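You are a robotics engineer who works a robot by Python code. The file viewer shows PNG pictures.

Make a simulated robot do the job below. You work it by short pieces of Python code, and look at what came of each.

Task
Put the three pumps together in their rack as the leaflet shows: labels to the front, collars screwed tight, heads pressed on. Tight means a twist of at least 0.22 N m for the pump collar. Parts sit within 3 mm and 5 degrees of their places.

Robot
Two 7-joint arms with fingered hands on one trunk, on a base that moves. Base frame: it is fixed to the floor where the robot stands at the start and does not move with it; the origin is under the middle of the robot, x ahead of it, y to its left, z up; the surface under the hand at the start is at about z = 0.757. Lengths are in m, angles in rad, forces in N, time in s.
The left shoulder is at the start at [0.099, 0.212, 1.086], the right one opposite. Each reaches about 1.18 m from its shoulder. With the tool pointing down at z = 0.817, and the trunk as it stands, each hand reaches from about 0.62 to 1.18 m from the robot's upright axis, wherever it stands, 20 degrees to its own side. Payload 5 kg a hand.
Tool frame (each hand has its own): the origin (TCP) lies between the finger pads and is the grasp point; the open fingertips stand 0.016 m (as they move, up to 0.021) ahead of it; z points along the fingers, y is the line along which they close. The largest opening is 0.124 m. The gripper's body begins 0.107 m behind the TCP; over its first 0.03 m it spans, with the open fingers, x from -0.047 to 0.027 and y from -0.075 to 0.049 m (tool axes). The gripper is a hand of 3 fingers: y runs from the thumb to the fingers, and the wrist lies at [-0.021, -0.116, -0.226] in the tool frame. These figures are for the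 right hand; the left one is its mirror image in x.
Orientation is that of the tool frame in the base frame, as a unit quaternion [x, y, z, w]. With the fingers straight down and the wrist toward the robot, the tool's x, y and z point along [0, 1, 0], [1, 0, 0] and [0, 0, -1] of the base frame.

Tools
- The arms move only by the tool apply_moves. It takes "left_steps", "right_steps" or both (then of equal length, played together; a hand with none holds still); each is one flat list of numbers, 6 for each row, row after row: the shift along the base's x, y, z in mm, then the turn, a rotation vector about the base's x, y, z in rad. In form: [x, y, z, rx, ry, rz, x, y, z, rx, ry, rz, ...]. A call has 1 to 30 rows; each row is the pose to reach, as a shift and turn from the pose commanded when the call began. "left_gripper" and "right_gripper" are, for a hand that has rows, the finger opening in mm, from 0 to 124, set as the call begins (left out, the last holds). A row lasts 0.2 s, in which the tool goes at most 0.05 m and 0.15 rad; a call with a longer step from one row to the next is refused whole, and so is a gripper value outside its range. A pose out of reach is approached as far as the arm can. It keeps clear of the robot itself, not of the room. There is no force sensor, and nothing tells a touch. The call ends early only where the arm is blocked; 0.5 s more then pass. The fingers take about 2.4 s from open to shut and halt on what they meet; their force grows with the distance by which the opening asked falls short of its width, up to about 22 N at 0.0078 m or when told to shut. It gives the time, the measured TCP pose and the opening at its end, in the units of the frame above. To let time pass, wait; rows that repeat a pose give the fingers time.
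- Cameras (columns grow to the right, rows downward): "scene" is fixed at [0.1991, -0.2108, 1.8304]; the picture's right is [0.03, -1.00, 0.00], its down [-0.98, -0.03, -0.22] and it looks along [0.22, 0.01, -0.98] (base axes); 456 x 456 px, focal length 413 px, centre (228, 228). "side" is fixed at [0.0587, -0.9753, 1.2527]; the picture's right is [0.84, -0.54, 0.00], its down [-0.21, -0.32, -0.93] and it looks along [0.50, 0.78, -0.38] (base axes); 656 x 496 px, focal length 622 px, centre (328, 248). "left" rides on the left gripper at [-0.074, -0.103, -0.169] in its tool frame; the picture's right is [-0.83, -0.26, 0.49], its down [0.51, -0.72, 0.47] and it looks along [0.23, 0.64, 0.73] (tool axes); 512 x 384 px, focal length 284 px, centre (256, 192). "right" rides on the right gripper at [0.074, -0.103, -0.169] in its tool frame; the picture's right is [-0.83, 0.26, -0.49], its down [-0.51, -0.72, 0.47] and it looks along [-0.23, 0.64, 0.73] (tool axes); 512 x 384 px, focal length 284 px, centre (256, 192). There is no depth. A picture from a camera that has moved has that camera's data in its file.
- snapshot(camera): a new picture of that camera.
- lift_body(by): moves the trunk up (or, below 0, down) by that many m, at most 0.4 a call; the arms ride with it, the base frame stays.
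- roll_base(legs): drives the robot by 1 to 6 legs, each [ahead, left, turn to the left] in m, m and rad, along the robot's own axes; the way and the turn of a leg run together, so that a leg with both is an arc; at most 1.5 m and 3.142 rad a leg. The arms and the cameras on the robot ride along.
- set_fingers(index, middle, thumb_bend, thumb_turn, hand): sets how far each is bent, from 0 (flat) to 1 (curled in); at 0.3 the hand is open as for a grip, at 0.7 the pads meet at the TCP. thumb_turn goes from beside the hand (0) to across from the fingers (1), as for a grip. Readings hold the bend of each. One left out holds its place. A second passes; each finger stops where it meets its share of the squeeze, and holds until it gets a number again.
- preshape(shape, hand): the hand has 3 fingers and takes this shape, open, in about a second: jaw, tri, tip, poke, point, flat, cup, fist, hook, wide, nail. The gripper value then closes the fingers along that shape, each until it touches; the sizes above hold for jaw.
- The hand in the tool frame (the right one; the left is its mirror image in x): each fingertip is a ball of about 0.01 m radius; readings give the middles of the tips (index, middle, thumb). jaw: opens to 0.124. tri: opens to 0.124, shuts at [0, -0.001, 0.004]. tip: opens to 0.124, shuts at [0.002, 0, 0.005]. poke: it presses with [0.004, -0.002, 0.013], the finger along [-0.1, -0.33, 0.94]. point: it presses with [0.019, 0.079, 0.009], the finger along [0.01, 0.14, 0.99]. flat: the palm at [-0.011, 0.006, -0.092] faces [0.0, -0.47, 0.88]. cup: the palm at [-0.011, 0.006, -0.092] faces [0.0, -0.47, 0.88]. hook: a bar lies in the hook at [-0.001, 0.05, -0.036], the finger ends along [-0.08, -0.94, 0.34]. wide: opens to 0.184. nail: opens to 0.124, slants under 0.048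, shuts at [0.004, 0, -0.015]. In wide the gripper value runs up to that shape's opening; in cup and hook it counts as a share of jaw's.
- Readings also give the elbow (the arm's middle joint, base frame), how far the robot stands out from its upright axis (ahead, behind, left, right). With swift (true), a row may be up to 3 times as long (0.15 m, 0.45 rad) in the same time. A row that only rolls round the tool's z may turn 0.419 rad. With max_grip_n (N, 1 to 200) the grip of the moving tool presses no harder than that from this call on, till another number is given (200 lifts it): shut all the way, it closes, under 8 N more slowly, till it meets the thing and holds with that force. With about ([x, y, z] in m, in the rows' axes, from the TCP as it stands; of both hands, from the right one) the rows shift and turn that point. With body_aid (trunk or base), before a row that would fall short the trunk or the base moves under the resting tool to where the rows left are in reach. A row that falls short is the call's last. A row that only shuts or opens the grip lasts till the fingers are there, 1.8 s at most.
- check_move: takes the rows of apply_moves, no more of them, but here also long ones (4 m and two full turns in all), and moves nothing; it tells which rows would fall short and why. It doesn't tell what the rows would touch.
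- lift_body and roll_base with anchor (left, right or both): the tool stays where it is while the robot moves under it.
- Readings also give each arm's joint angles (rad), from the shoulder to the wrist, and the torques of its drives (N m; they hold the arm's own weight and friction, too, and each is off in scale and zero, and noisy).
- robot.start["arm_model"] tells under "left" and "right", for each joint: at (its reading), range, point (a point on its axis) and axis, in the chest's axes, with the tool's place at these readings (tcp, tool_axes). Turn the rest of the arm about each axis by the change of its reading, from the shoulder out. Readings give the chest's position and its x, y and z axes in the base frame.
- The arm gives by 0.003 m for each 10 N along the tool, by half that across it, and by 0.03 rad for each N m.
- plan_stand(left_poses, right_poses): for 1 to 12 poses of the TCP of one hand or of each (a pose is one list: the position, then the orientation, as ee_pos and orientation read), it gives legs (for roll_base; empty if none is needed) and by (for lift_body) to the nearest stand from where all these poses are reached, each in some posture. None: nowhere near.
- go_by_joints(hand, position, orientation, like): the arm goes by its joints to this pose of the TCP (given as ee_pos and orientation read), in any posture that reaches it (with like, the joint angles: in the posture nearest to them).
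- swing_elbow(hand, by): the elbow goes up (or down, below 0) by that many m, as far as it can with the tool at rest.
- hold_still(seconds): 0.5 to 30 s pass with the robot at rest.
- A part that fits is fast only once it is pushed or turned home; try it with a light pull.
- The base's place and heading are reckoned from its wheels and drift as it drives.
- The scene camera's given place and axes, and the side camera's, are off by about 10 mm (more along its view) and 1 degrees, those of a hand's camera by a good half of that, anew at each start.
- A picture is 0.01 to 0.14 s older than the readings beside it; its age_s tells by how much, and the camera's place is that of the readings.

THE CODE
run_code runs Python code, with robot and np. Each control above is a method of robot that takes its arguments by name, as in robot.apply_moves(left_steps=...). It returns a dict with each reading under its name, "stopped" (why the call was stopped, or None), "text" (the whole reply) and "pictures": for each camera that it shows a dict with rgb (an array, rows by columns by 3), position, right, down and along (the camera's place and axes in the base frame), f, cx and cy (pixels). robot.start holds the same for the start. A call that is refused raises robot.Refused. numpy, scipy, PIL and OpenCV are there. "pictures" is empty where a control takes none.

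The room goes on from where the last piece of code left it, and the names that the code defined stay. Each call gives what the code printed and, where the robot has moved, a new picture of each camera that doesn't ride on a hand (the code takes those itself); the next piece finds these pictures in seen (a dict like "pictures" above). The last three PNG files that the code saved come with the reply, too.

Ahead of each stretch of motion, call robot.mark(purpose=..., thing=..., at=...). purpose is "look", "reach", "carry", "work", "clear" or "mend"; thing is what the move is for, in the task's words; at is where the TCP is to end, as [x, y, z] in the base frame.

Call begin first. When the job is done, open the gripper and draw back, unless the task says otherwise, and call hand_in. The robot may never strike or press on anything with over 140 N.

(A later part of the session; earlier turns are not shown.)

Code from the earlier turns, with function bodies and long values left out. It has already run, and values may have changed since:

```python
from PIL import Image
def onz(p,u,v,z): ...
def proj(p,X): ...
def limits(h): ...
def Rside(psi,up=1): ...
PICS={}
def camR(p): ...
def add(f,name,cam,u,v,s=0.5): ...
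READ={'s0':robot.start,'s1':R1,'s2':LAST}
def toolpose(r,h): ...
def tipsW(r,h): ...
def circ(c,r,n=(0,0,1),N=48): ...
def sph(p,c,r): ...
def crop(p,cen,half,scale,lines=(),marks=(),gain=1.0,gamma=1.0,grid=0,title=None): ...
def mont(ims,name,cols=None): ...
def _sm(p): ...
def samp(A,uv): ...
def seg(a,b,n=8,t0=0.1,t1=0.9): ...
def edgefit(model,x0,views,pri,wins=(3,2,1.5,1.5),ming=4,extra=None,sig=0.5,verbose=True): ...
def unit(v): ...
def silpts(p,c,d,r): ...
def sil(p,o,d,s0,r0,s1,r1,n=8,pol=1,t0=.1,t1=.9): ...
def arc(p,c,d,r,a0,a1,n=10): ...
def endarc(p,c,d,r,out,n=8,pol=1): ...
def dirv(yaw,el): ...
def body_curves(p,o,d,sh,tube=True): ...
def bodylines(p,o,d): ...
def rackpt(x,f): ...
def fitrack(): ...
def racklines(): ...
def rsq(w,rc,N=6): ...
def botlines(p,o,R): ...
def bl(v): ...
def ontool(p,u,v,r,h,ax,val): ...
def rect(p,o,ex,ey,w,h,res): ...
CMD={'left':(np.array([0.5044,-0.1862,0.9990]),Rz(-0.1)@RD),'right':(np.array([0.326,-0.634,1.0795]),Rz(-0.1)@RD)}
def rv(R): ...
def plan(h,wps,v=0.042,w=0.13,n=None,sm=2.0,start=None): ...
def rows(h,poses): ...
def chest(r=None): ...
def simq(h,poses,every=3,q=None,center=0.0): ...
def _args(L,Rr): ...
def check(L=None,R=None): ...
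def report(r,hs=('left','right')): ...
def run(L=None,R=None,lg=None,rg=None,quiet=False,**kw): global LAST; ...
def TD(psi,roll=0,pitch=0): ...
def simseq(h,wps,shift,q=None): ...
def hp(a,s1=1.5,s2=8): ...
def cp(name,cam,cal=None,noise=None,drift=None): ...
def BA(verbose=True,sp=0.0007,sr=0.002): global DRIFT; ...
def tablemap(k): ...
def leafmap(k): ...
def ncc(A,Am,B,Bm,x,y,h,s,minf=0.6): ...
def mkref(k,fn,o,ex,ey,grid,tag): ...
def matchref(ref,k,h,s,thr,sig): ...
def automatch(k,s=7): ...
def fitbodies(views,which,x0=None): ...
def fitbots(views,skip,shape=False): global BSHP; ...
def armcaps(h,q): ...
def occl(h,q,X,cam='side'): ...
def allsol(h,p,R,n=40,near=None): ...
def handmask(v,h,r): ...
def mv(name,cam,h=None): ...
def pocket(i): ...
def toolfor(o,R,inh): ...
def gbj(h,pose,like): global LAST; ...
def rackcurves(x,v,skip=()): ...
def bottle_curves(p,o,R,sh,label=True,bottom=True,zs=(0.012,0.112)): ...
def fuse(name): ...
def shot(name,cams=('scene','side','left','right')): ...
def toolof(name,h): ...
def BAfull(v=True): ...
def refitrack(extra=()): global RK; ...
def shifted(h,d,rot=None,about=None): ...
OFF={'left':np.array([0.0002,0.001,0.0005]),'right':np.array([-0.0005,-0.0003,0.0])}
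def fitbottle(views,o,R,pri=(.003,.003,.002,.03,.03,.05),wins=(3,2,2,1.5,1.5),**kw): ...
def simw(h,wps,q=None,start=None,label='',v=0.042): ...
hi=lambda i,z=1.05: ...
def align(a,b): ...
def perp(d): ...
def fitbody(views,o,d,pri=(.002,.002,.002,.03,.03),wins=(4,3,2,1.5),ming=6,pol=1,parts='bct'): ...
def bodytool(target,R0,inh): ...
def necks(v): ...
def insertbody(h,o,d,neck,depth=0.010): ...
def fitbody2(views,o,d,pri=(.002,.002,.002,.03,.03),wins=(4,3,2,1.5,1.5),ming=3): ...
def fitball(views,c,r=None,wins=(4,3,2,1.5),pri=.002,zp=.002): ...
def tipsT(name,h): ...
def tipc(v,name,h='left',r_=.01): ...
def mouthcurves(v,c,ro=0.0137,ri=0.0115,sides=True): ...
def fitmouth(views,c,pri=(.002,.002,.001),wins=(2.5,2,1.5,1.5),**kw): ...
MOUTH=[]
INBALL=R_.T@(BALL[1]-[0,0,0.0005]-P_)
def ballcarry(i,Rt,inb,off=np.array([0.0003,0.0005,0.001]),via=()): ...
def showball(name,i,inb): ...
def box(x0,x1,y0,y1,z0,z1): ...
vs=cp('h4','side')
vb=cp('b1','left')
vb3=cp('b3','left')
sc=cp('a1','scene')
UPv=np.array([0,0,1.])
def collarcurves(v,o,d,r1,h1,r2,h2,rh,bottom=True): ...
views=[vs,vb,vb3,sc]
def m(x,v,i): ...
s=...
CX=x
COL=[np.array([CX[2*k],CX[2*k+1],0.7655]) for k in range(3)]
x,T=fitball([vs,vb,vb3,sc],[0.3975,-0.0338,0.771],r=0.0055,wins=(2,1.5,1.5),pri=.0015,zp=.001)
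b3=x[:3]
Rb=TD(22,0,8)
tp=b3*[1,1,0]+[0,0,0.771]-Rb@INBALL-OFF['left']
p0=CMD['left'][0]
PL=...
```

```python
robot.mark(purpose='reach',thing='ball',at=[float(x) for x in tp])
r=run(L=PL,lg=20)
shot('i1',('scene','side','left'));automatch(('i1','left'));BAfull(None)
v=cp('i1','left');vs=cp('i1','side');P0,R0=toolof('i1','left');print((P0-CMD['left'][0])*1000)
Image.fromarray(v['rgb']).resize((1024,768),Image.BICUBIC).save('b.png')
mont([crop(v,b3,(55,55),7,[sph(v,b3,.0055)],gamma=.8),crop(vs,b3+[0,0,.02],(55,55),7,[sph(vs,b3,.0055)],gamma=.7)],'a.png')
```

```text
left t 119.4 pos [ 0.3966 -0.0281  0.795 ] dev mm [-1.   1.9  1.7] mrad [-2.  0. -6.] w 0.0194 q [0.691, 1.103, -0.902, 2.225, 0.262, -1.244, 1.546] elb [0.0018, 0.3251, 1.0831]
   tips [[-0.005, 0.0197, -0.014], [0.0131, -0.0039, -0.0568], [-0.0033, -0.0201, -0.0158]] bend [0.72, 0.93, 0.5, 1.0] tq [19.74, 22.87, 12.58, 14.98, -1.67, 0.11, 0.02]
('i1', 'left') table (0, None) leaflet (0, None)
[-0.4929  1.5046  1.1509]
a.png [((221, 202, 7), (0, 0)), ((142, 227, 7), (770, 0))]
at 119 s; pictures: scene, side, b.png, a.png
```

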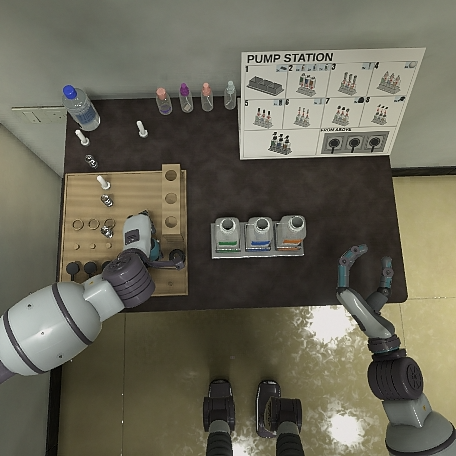

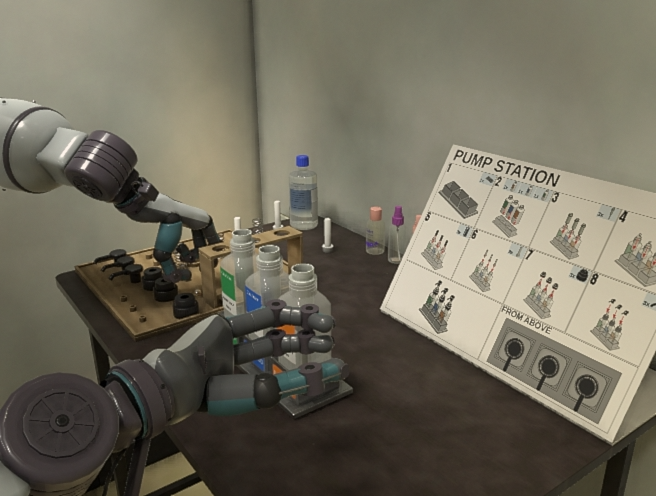

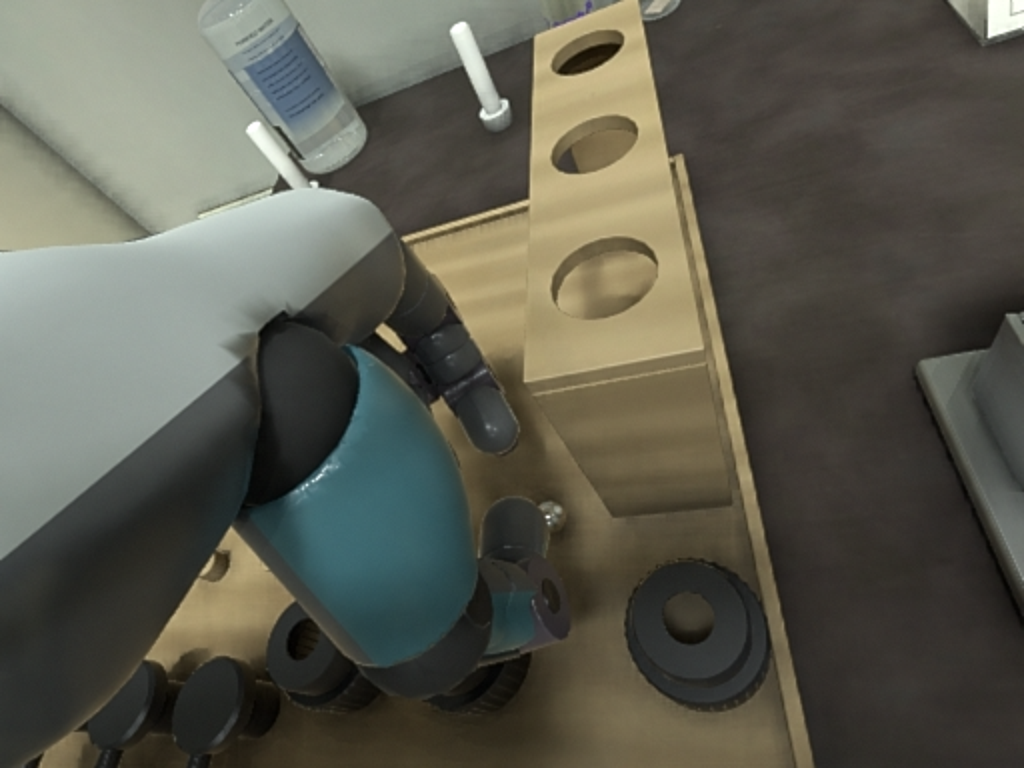

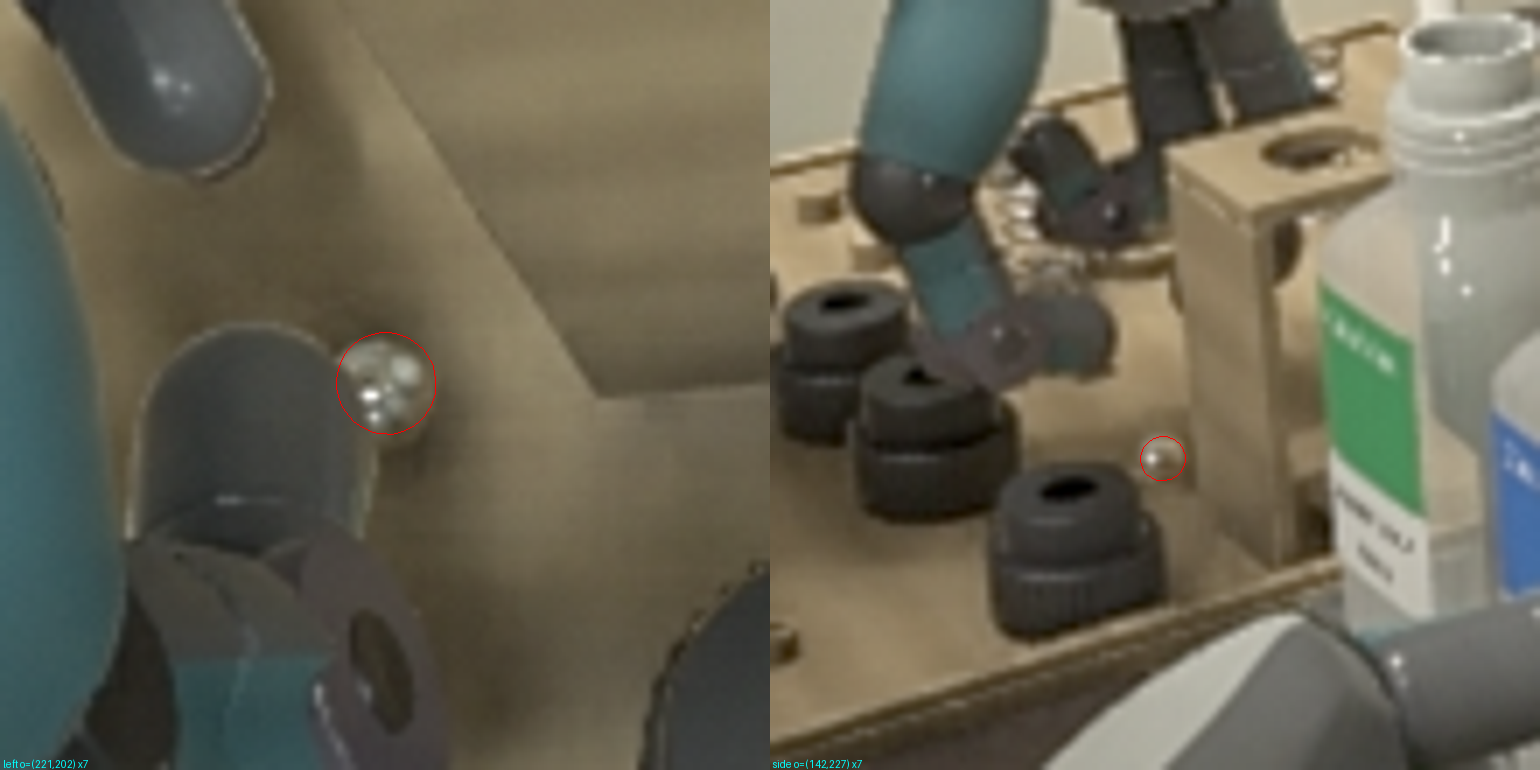

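```python
b=onz(v,221+384/7,202+390/7,0.7712);print(b,R0.T@(b-P0))
tp=CMD['left'][0]+(b-Rb@INBALL-P0);tp[2]=0.7585;print(tp)
PL=plan('left',[(tp+[0,0.001,0.008],Rb,0.015),(tp,Rb,0.006)],sm=1.0)
r=run(L=PL)
r=run(L=[CMD['left']]*6,lg=0,max_grip_n=5)
shot('i2',('scene','side','left'))
v=cp('i2','left');vs=cp('i2','side');P0,R0=toolof('i2','left');print((P0-CMD['left'][0])*1000)
mont([crop(v,(262,255),(55,55),7,[sph(v,b,.0055)],gamma=.7),crop(vs,b3+[0,0,.02],(55,55),7,[sph(vs,b3,.0055)],gamma=.7)],'a.png')
```

```text
[ 0.3975 -0.0347  0.7712] [-0.0026 -0.0019  0.0239]
[ 0.3987 -0.034   0.7585]
left t 120.7 pos [ 0.3992 -0.0339  0.7606] dev mm [0.5 0.1 2.1] mrad [-5.  0.  1.] w 0.0197 q [0.66, 1.056, -0.916, 2.166, 0.202, -1.216, 1.557] elb [-0.0008, 0.3139, 1.066]
   tips [[-0.005, 0.0197, -0.014], [0.0131, -0.0039, -0.0568], [-0.0033, -0.0201, -0.0158]] bend [0.72, 0.93, 0.5, 1.0] tq [19.4, 22.17, 11.88, 14.96, -1.41, 0.03, -0.03]
left t 122.4 pos [ 0.3991 -0.0338  0.7607] dev mm [0.4 0.2 2.2] mrad [-5.  0.  1.] w 0.0046 q [0.66, 1.058, -0.916, 2.168, 0.202, -1.216, 1.557] elb [-0.0008, 0.3139, 1.066]
   tips [[-0.0059, 0.0103, -0.0142], [0.0129, -0.0042, -0.067], [-0.0033, -0.0153, -0.0174]] bend [0.75, 0.99, 0.5, 1.0] tq [20.3, 23.03, 11.75, 14.66, -1.42, -0.09, -0.1]
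[0.9627 0.055  1.9087]
a.png [((207, 200, 7), (0, 0)), ((142, 227, 7), (770, 0))]
at 122 s; pictures: scene, side, a.png
```

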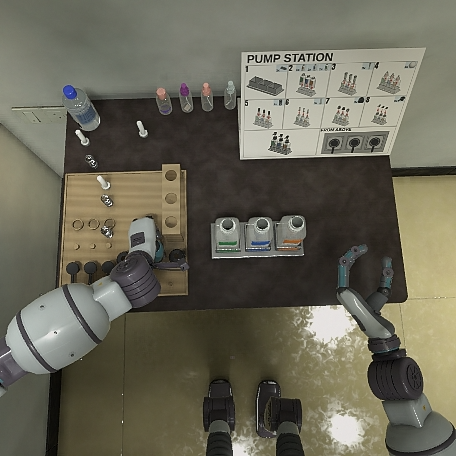

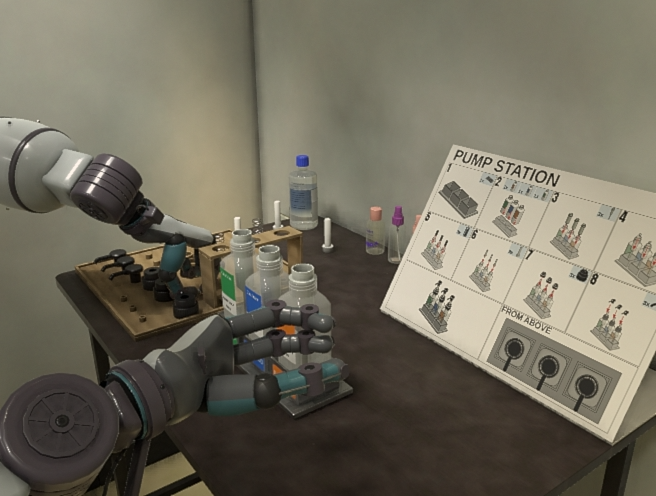

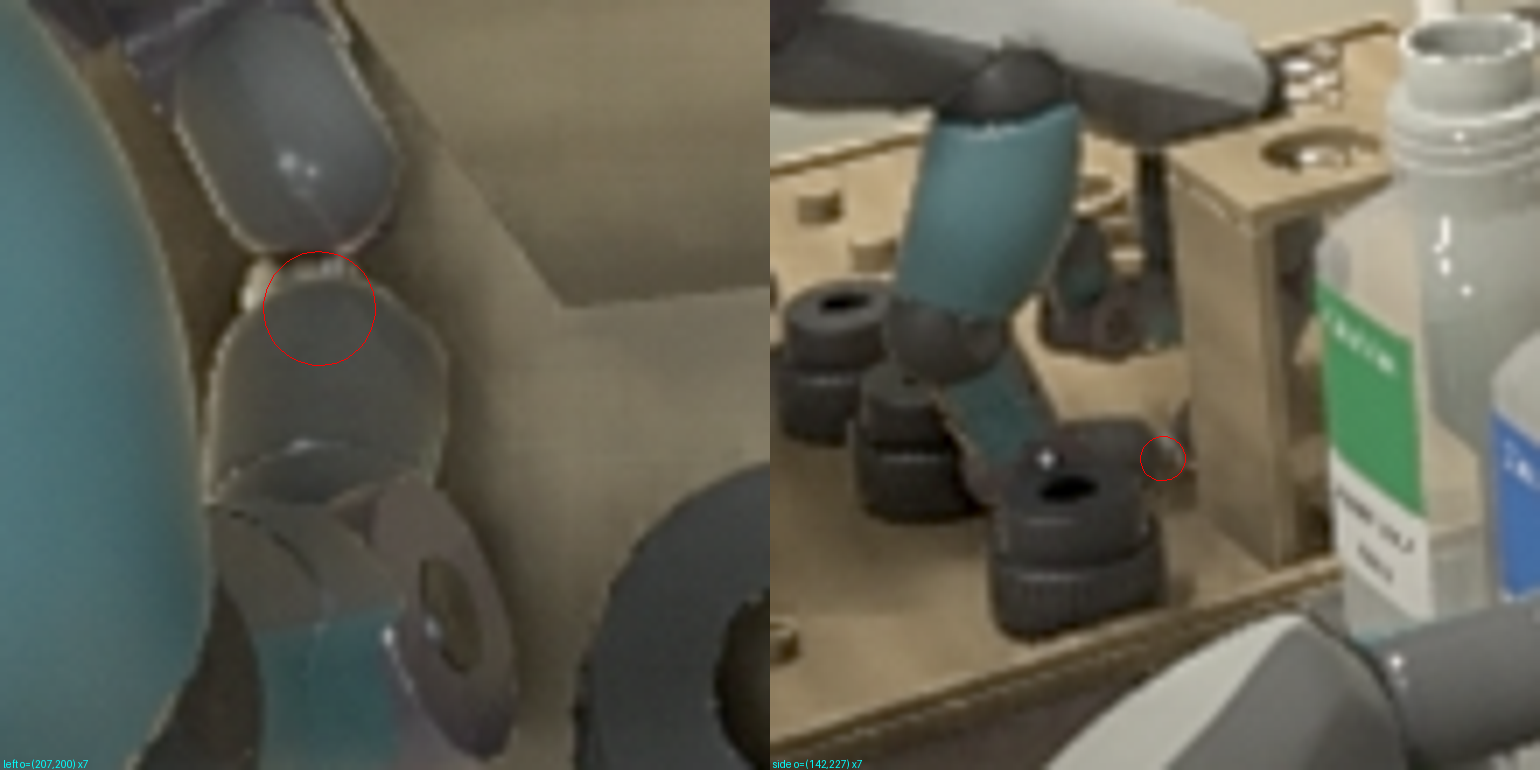

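```python
ims=[crop(cp(k,'left'),(252,242),(24,20),12,gamma=.6,title=k) for k in('g3','g5','h2','h3','i2')]+[crop(vs,b3,(24,20),12,[sph(vs,b,.0055)],gamma=.5)]
mont(ims,'a.png',3)
for k in('g3','g5','h2','h3','i2'):print(k,READ[k]['left_gripper_width'],READ[k]['left_fingertips'])
print(R0.T@(b-P0))
```

```text
a.png [((228, 222, 12), (0, 0)), ((228, 222, 12), (576, 0)), ((228, 222, 12), (1152, 0)), ((228, 222, 12), (0, 480)), ((228, 222, 12), (576, 480)), ((174, 273, 12), (1152, 480))]
g3 0.0061 [[-0.0054, 0.0104, -0.014], [0.0131, -0.0045, -0.0659], [-0.0025, -0.0152, -0.0168]]
g5 0.0036 [[-0.0064, 0.0112, -0.0137], [0.0131, -0.0036, -0.0676], [-0.0029, -0.0135, -0.0164]]
h2 0.0069 [[-0.0059, 0.0116, -0.0149], [0.0124, -0.0042, -0.0688], [-0.003, -0.0137, -0.0166]]
h3 0.0051 [[-0.0054, 0.0115, -0.0147], [0.0138, -0.0028, -0.0686], [-0.003, -0.0137, -0.0166]]
i2 0.0046 [[-0.0059, 0.0103, -0.0142], [0.0129, -0.0042, -0.067], [-0.0033, -0.0153, -0.0174]]
[-0.0015 -0.0024 -0.0107]
at 122 s; pictures: a.png
```

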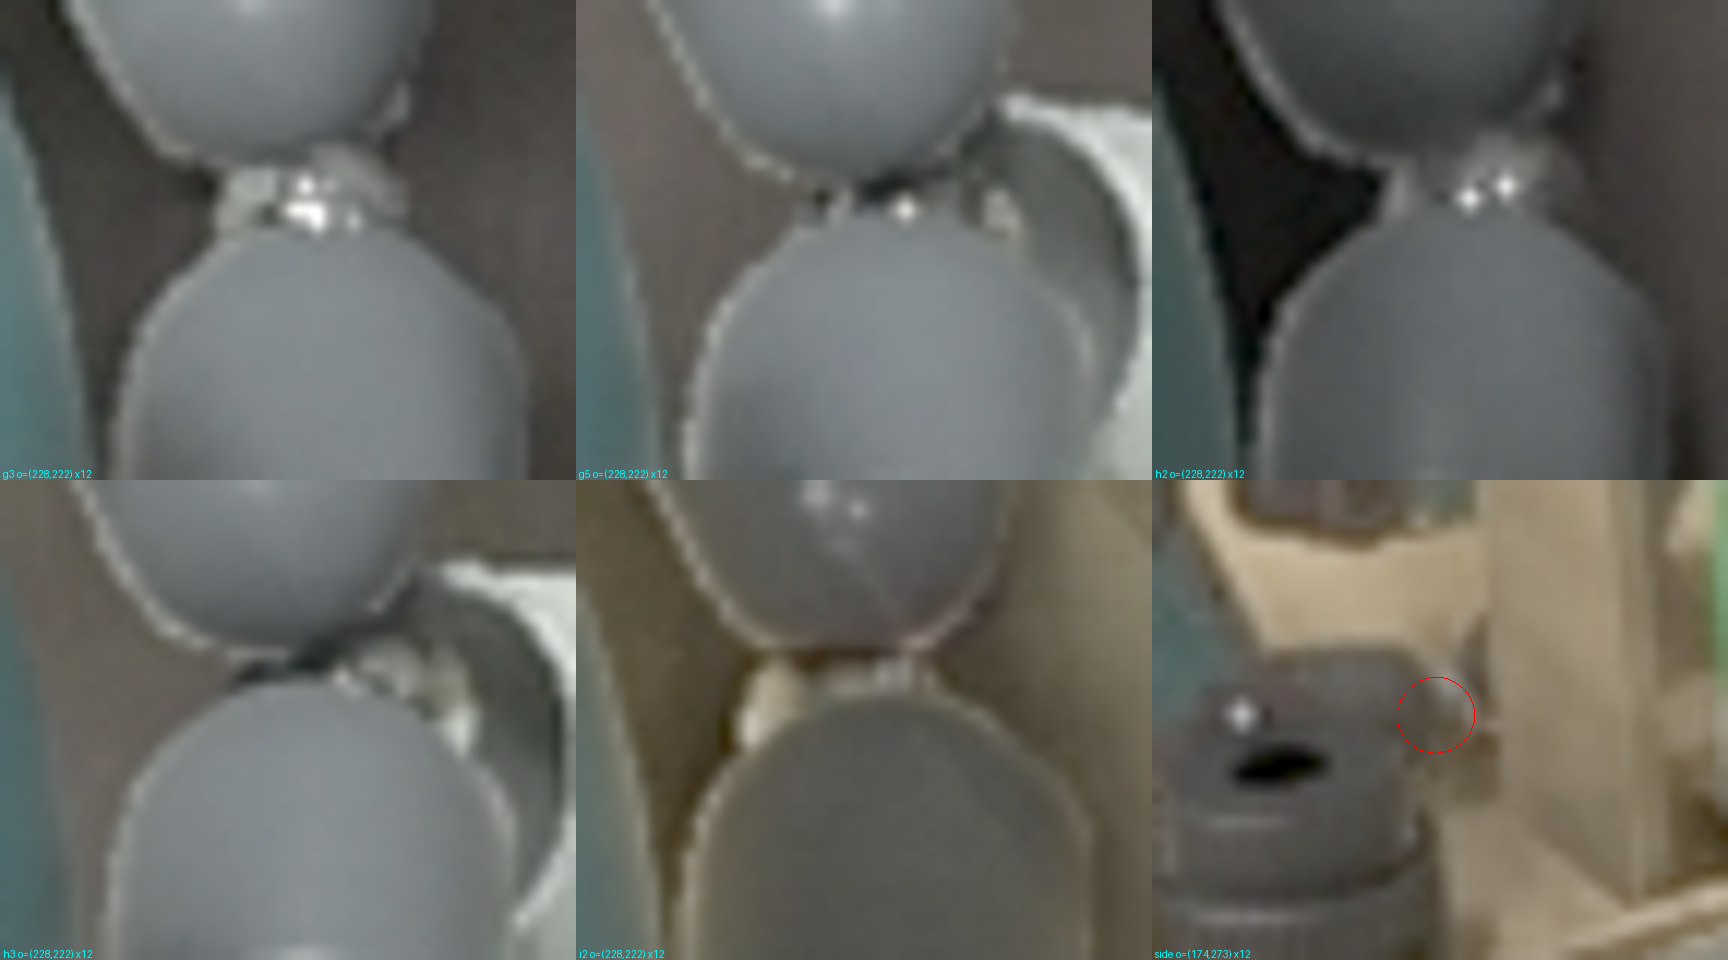

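```python
robot.mark(purpose='mend',thing='ball',at=[float(x) for x in CMD['left'][0]])
r=run(L=[CMD['left']]*2,lg=18)
shot('i3',('scene','side','left'))
v=cp('i3','left');vs=cp('i3','side');P0,R0=toolof('i3','left');print((P0-CMD['left'][0])*1000)
bb=P0+R0@INBALL
mont([crop(v,(252,242),(30,30),12,[sph(v,b,.0055),(sph(v,bb,.0055),(0,255,0))],gamma=.6),crop(vs,b3,(30,30),12,[sph(vs,b,.0055),(sph(vs,bb,.0055),(0,255,0))],gamma=.5)],'a.png')
```

```text
left t 124.0 pos [ 0.3992 -0.0337  0.7604] dev mm [0.5 0.3 1.9] mrad [-5.  0.  1.] w 0.0195 q [0.66, 1.056, -0.916, 2.166, 0.202, -1.216, 1.559] elb [-0.0008, 0.3139, 1.066]
   tips [[-0.006, 0.0186, -0.0138], [0.0128, -0.0047, -0.0574], [-0.003, -0.0213, -0.0174]] bend [0.72, 0.93, 0.5, 1.0] tq [19.63, 22.13, 12.27, 15.14, -1.53, 0.06, -0.16]
[1.0106 0.1671 1.6136]
a.png [((222, 212, 12), (0, 0)), ((168, 263, 12), (720, 0))]
at 124 s; pictures: scene, side, a.png
```

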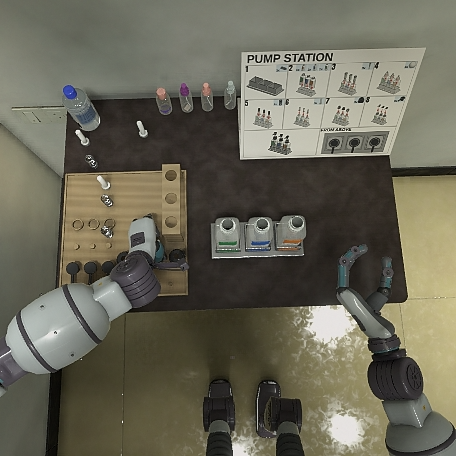

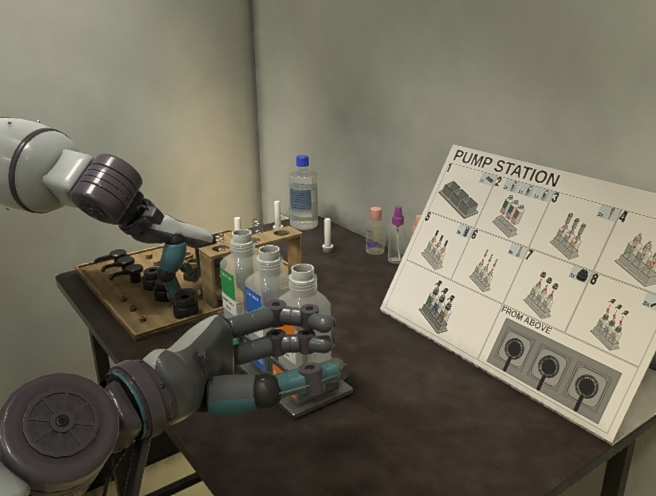

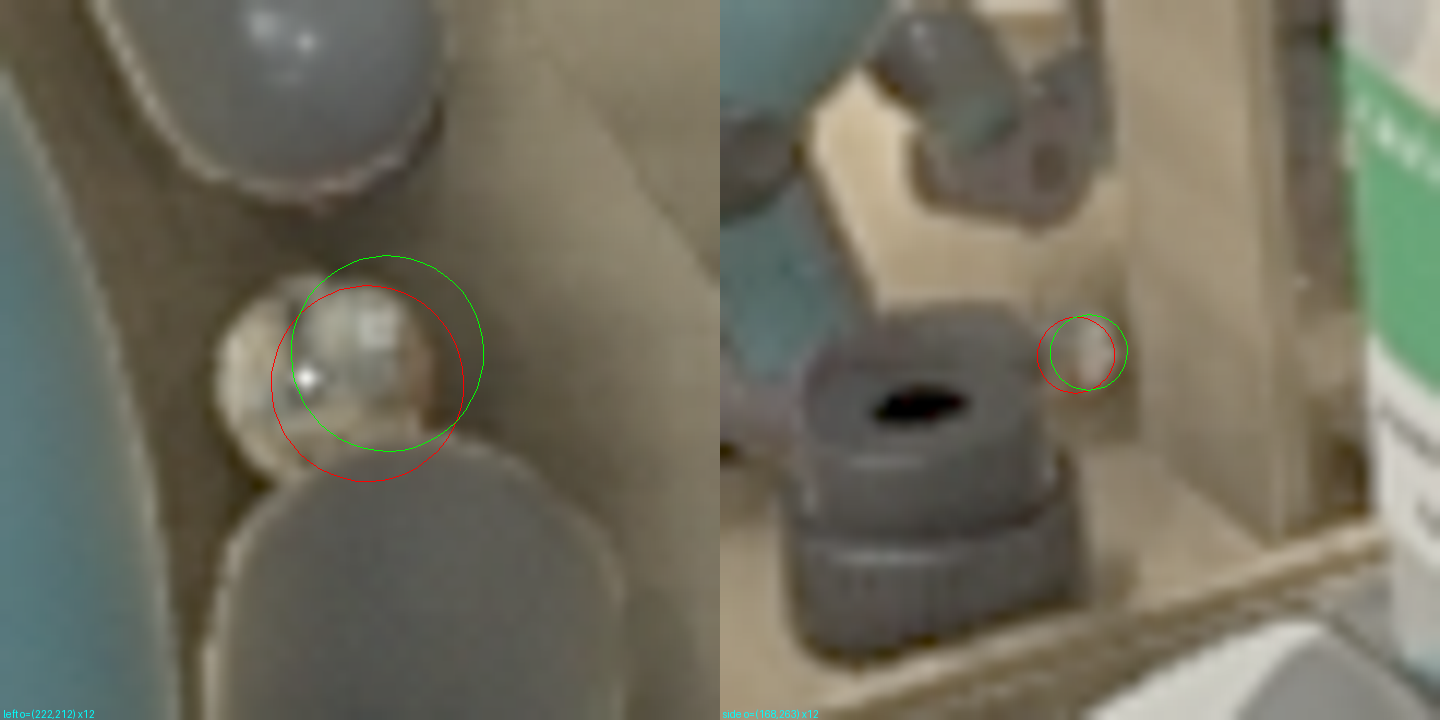

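```python
b=onz(v,222+323/12,212+381/12,0.7715);d=R0.T@(b-P0);print(b,d)
sh=R0@np.array([d[0]+0.0038,0.5*(d[1]+0.0015),0]);sh[2]=0;print(sh)
tp=CMD['left'][0]+sh
r=run(L=[(tp,Rb)])
r=run(L=[CMD['left']]*5,lg=0,max_grip_n=5)
shot('i4',('scene','side','left'))
v=cp('i4','left');vs=cp('i4','side');P0,R0=toolof('i4','left');print((P0-CMD['left'][0])*1000)
ims=[crop(cp(k,'left'),(252,242),(24,20),12,gamma=.6,title=k) for k in('g3','h2','i4')]
mont(ims,'a.png',3)
```

```text
[ 0.3977 -0.0321  0.7715] [ 0.0007 -0.0013 -0.0116]
[-0.0016  0.0042  0.    ]
left t 124.6 pos [ 0.3967 -0.0293  0.7597] dev mm [-0.4  0.5  1.2] mrad [-5.  0.  1.] w 0.0192 q [0.653, 1.068, -0.913, 2.168, 0.204, -1.206, 1.56] elb [-0.0034, 0.3144, 1.0657]
   tips [[-0.005, 0.0208, -0.0138], [0.0128, -0.0047, -0.0574], [-0.0033, -0.0201, -0.0176]] bend [0.72, 0.93, 0.5, 1.0] tq [20.21, 22.71, 13.16, 14.97, -1.42, 0.1, -0.12]
left t 126.2 pos [ 0.397  -0.0297  0.7599] dev mm [-0.1  0.1  1.4] mrad [-5.  0.  1.] w 0.0052 q [0.653, 1.068, -0.913, 2.168, 0.206, -1.206, 1.56] elb [-0.0034, 0.3144, 1.0657]
   tips [[-0.0062, 0.0113, -0.0144], [0.013, -0.0034, -0.0673], [-0.0033, -0.0143, -0.017]] bend [0.75, 0.98, 0.5, 1.0] tq [19.99, 23.29, 11.73, 15.41, -1.43, 0.01, -0.05]
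[0.5711 0.3724 1.3129]
a.png [((228, 222, 12), (0, 0)), ((228, 222, 12), (576, 0)), ((228, 222, 12), (1152, 0))]
at 126 s; pictures: scene, side, a.png
```

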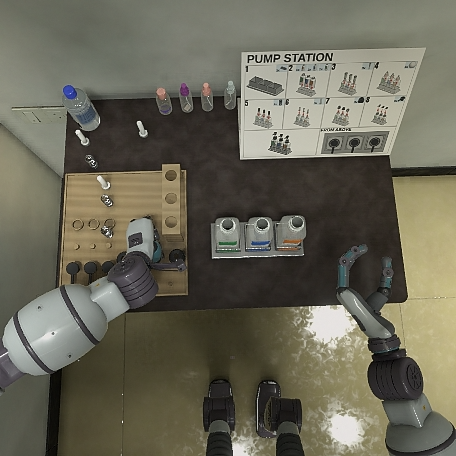

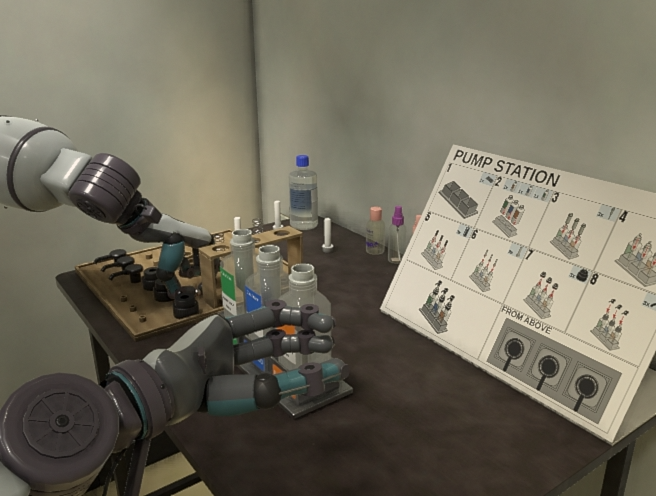

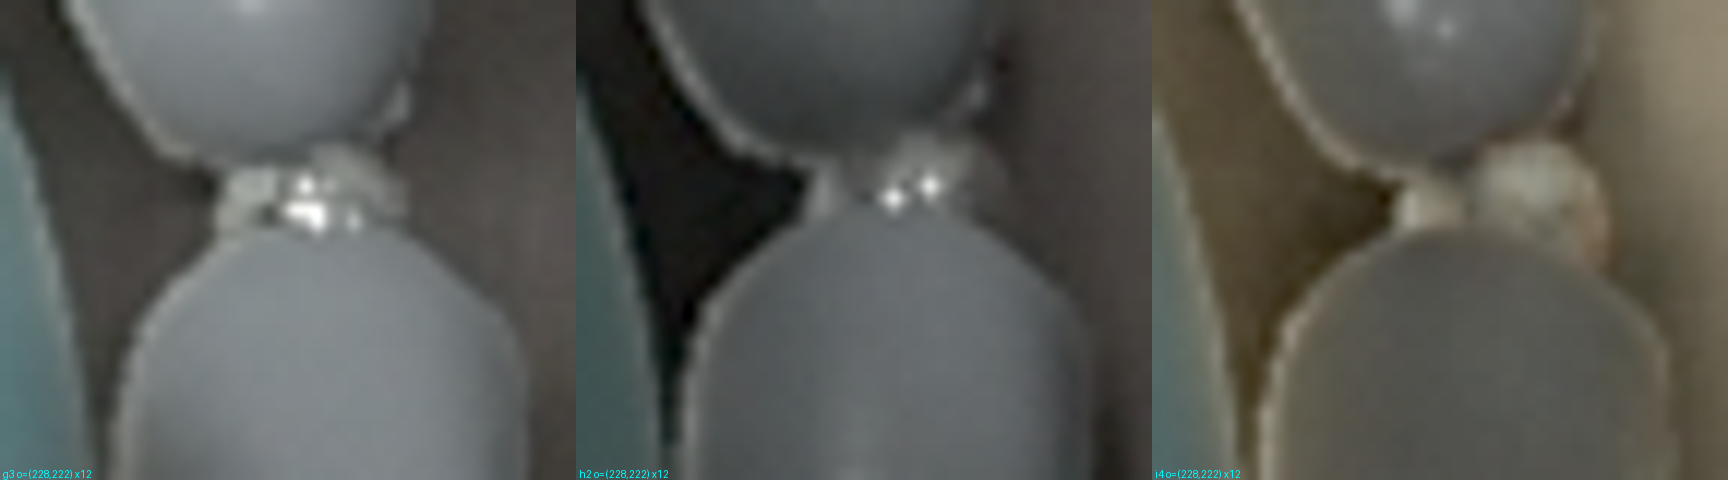

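```python
Rt=TD(-20);inb=np.array([-0.005,-0.0012,-0.0098]);p0=CMD['left'][0]
tp=MOUTH[1]+[0,0,0.008]-Rt@inb-OFF['left']
PL=plan('left',[(p0+[0,0.001,0.02],None,0.008),((0.397,-0.028,0.875),None,0.036),((0.405,-0.12,0.96),TD(5,0,3),0.04),(tp+[0,0.01,0.028],Rt,0.04),(tp,Rt,0.012)],sm=1.5)
print(tp,len(PL));simq('left',PL,3)
c=robot.check_move(**_args(PL,None));print(c['text'])
if 'every row' in c['text']:
    robot.mark(purpose='carry',thing='ball',at=[float(x) for x in tp])
    r=run(L=PL)
    shot('i5',('scene','side','left'));automatch(('i5','left'));BAfull(None)
    showball('i5',1,inb)
```

```text
[ 0.4112 -0.2909  0.937 ] 17
l 2 [ 0.397 -0.029  0.777] [ 0.67  1.08 -0.9   2.19  0.23 -1.23  1.55] err 0.0 marg 0.32 elb [-0.    0.32  1.07]
l 5 [ 0.397 -0.032  0.868] [ 0.76  1.14 -0.84  2.32  0.39 -1.35  1.51] err 0.0 marg 0.19 elb [0.01 0.33 1.11]
l 8 [ 0.404 -0.108  0.947] [ 0.97  1.01 -0.86  2.39  0.53 -1.53  1.25] err 0.0 marg 0.12 elb [0.08 0.3  1.09]
l 11 [ 0.409 -0.218  0.963] [ 1.11  0.79 -0.97  2.35  0.56 -1.58  1.04] err 0.0 marg 0.17 elb [0.16 0.23 1.06]
l 14 [ 0.411 -0.286  0.95 ] [ 1.15  0.66 -1.05  2.28  0.55 -1.55  0.93] err 0.0 marg 0.23 elb [0.2  0.18 1.04]
l 16 [ 0.411 -0.291  0.937] [ 1.14  0.66 -1.07  2.27  0.52 -1.53  0.93] err 0.0 marg 0.25 elb [0.19 0.18 1.03]
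every row is in reach
left fingertips at the last pose, as now bent (base frame): [[0.419, -0.3, 0.952], [0.411, -0.277, 1.005], [0.396, -0.288, 0.955]]
left t 130.0 pos [ 0.4107 -0.2899  0.9382] dev mm [-0.5  1.   1.2] mrad [2. 1. 1.] w 0.0028 q [1.143, 0.661, -1.077, 2.272, 0.527, -1.534, 0.942] elb [0.1945, 0.1813, 1.0378]
   tips [[-0.0062, 0.0101, -0.0138], [0.0133, -0.0042, -0.0656], [-0.0032, -0.0161, -0.0161]] bend [0.75, 0.97, 0.5, 1.0] tq [30.67, 7.13, 13.64, 13.3, -1.39, 0.59, 0.05]
('i5', 'left') table (17, array([-0.7, -2.5])) leaflet (37, array([ 0.3, -3.3]))
ball [ 0.4084 -0.2944  0.9473] mouth [ 0.4088 -0.2949  0.9398] [-0.0057  0.7934  0.5113]
a.png [((207, 200, 7), (0, 0)), ((233, 209, 10), (770, 0))]
at 130 s; pictures: scene, side, a.png
```

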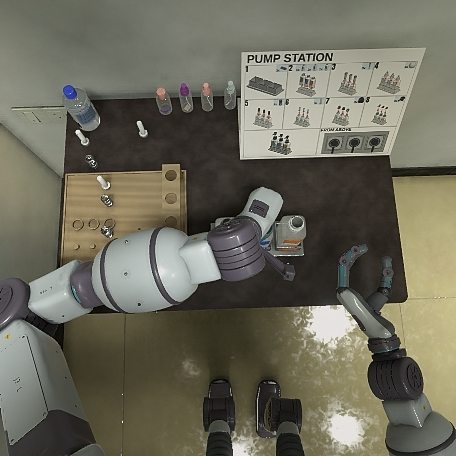

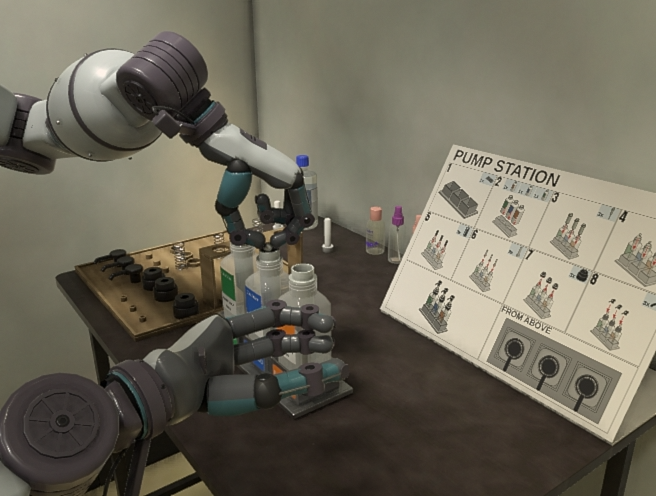

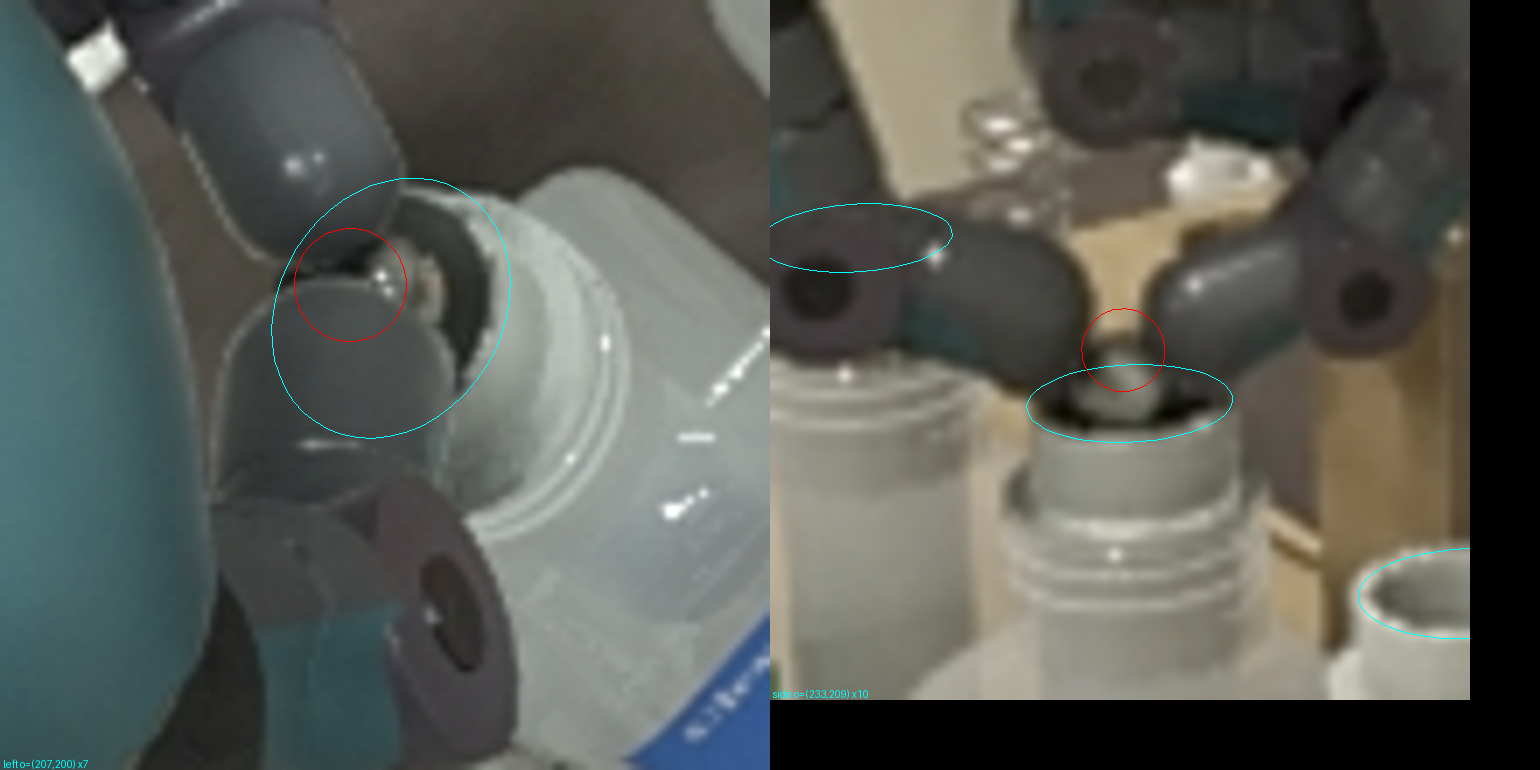

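```python
robot.mark(purpose='clear',thing='ball',at=[float(x) for x in CMD['left'][0]])
r=run(L=[CMD['left']]*2,lg=24)
shot('i6',('scene','side','left'));automatch(('i6','left'));BAfull(None)
showball('i6',1,inb)
SPR=[np.array([0.415,0.098,0.7655]),np.array([0.50,0.105,0.7655]),np.array([0.612,0.158,0.757])]
for S in SPR:
    print(S,[(k,tuple(np.round(proj(cp(k,'left'),S+[0,0,.02])).astype(int)),round(float(np.linalg.norm(S-cp(k,'left')['position'])),2)) for k in PICS if 'left' in PICS[k] and (S-cp(k,'left')['position'])@cp(k,'left')['R'][:,2]>0 and 10<proj(cp(k,'left'),S+[0,0,.02])[0]<500 and 10<proj(cp(k,'left'),S+[0,0,.02])[1]<374])
```

```text
left t 131.3 pos [ 0.4106 -0.2896  0.9385] dev mm [-0.6  1.3  1.5] mrad [2. 1. 1.] w 0.0234 q [1.141, 0.661, -1.077, 2.274, 0.527, -1.534, 0.942] elb [0.1945, 0.1813, 1.0378]
   tips [[-0.005, 0.0218, -0.0143], [0.0134, -0.0045, -0.0568], [-0.0027, -0.023, -0.0157]] bend [0.72, 0.93, 0.5, 1.0] tq [31.16, 7.54, 13.42, 12.75, -1.3, 0.43, -0.09]
('i6', 'left') table (16, array([-1. , -2.4])) leaflet (37, array([ 0.2, -3.1]))
ball [ 0.4082 -0.2941  0.9477] mouth [ 0.4088 -0.2949  0.9398] [-0.2148  1.0832  0.8794]
a.png [((207, 200, 7), (0, 0)), ((233, 209, 10), (770, 0))]
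[0.415  0.098  0.7655] [('a3', (np.int64(489), np.int64(335)), 0.36), ('b1', (np.int64(453), np.int64(147)), 0.41), ('b2', (np.int64(459), np.int64(100)), 0.35), ('b3', (np.int64(459), np.int64(100)), 0.35), ('i1', (np.int64(137), np.int64(241)), 0.3), ('i2', (np.int64(104), np.int64(227)), 0.29), ('i3', (np.int64(104), np.int64(227)), 0.29), ('i4', (np.int64(108), np.int64(224)), 0.28)]
[0.5    0.105  0.7655] [('a1', (np.int64(306), np.int64(346)), 0.44), ('a2', (np.int64(307), np.int64(347)), 0.44), ('a3', (np.int64(402), np.int64(267)), 0.37), ('a4', (np.int64(392), np.int64(243)), 0.29), ('a5', (np.int64(392), np.int64(243)), 0.29), ('b1', (np.int64(425), np.int64(211)), 0.37), ('b2', (np.int64(423), np.int64(176)), 0.31), ('b3', (np.int64(423), np.int64(176)), 0.31), ('b4', (np.int64(79), np.int64(334)), 0.6), ('b5', (np.int64(49), np.int64(330)), 0.58), ('c3', (np.int64(52), np.int64(347)), 0.67), ('c4', (np.int64(19), np.int64(346)), 0.64), ('c5', (np.int64(19), np.int64(346)), 0.64), ('i1', (np.int64(157), np.int64(170)), 0.35), ('i2', (np.int64(131), np.int64(152)), 0.33), ('i3', (np.int64(131), np.int64(152)), 0.33), ('i4', (np.int64(135), np.int64(150)), 0.33)]
[0.612 0.158 0.757] [('s1', (np.int64(144), np.int64(323)), 0.62), ('s2', (np.int64(143), np.int64(323)), 0.62), ('a1', (np.int64(244), np.int64(296)), 0.5), ('a2', (np.int64(245), np.int64(296)), 0.5), ('a3', (np.int64(307), np.int64(234)), 0.42), ('a4', (np.int64(281), np.int64(210)), 0.35), ('a5', (np.int64(281), np.int64(210)), 0.35), ('b1', (np.int64(431), np.int64(339)), 0.35), ('b2', (np.int64(427), np.int64(331)), 0.28), ('b3', (np.int64(426), np.int64(331)), 0.28), ('b4', (np.int64(74), np.int64(283)), 0.69), ('b5', (np.int64(49), np.int64(277)), 0.67), ('c3', (np.int64(52), np.int64(296)), 0.75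), ('c4', (np.int64(25), np.int64(291)), 0.73), ('c5', (np.int64(25), np.int64(291)), 0.73), ('i1', (np.int64(152), np.int64(117)), 0.45), ('i2', (np.int64(133), np.int64(99)), 0.43), ('i3', (np.int64(133), np.int64(99)), 0.43), ('i4', (np.int64(136), np.int64(97)), 0.43)]
at 131 s; pictures: scene, side, a.png
```

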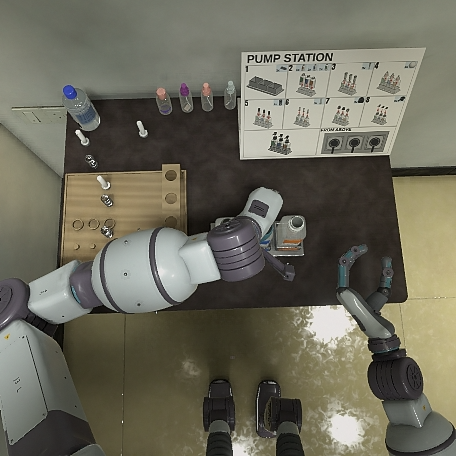

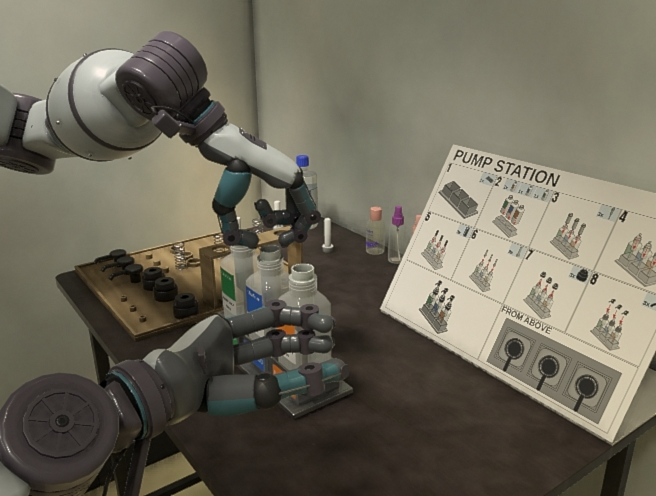

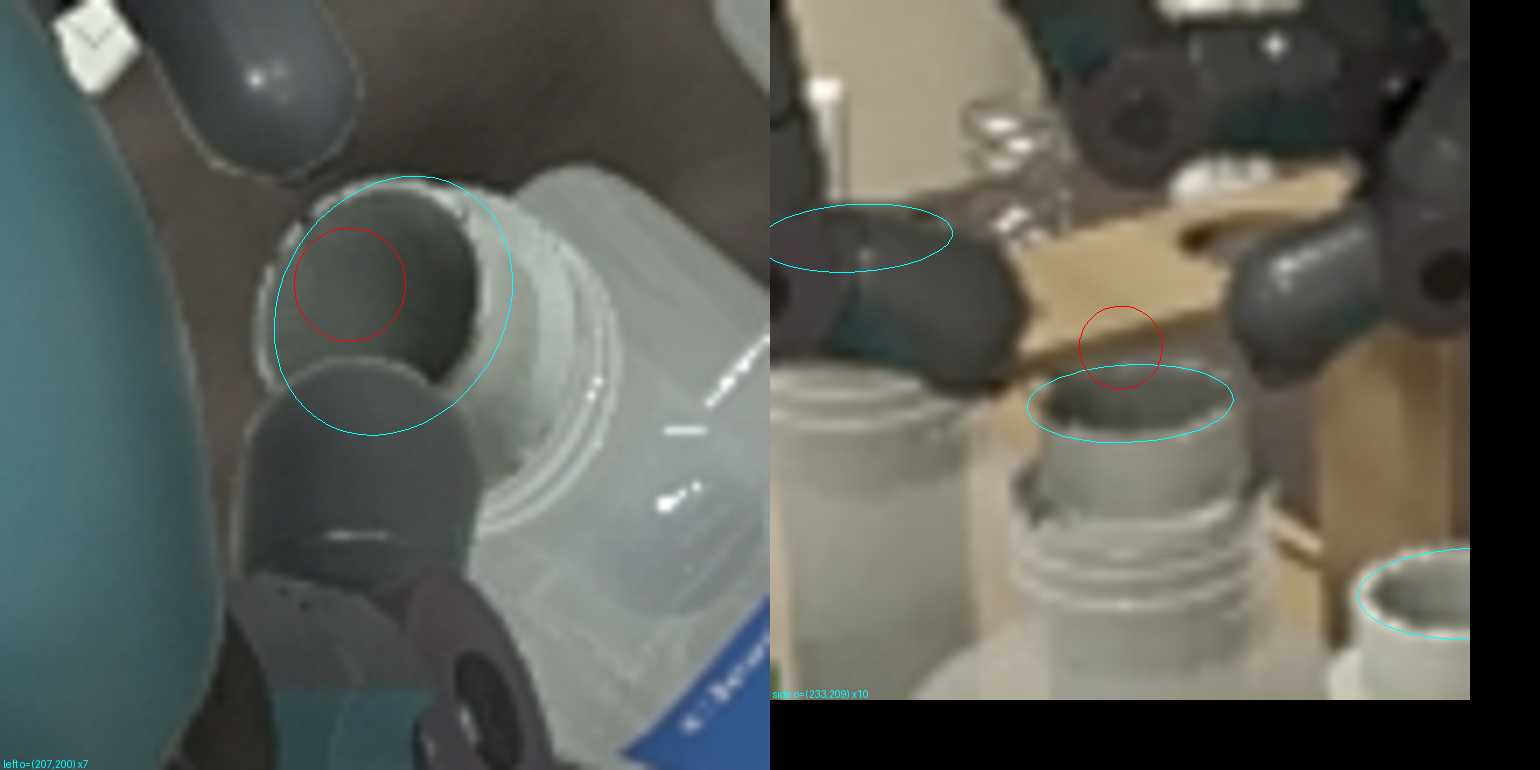

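```python
ims=[]
for S,ks in zip(SPR,[['a3','b1','b3'],['a3','a4','b3'],['a4','b1','b3']]):
    for k in ks:ims.append(crop(cp(k,'left'),S+[0,0,.022],(32,32),7,marks=[S,S+[0,0,.045]],gamma=.9,title=k))
    ims.append(crop(cp('h4','side'),S+[0,0,.022],(22,22),10,marks=[S,S+[0,0,.045]],gamma=.9))
mont(ims,'a.png',4)
```

```text
a.png [((457, 302, 7), (0, 0)), ((421, 114, 7), (448, 0)), ((427, 66, 7), (896, 0)), ((157, 235, 10), (1344, 0)), ((370, 235, 7), (0, 448)), ((360, 210, 7), (448, 448)), ((391, 143, 7), (896, 448)), ((197, 225, 10), (1344, 448)), ((248, 177, 7), (0, 896)), ((399, 307, 7), (448, 896)), ((394, 299, 7), (896, 896)), ((235, 210, 10), (1344, 896))]
at 131 s; pictures: a.png
```

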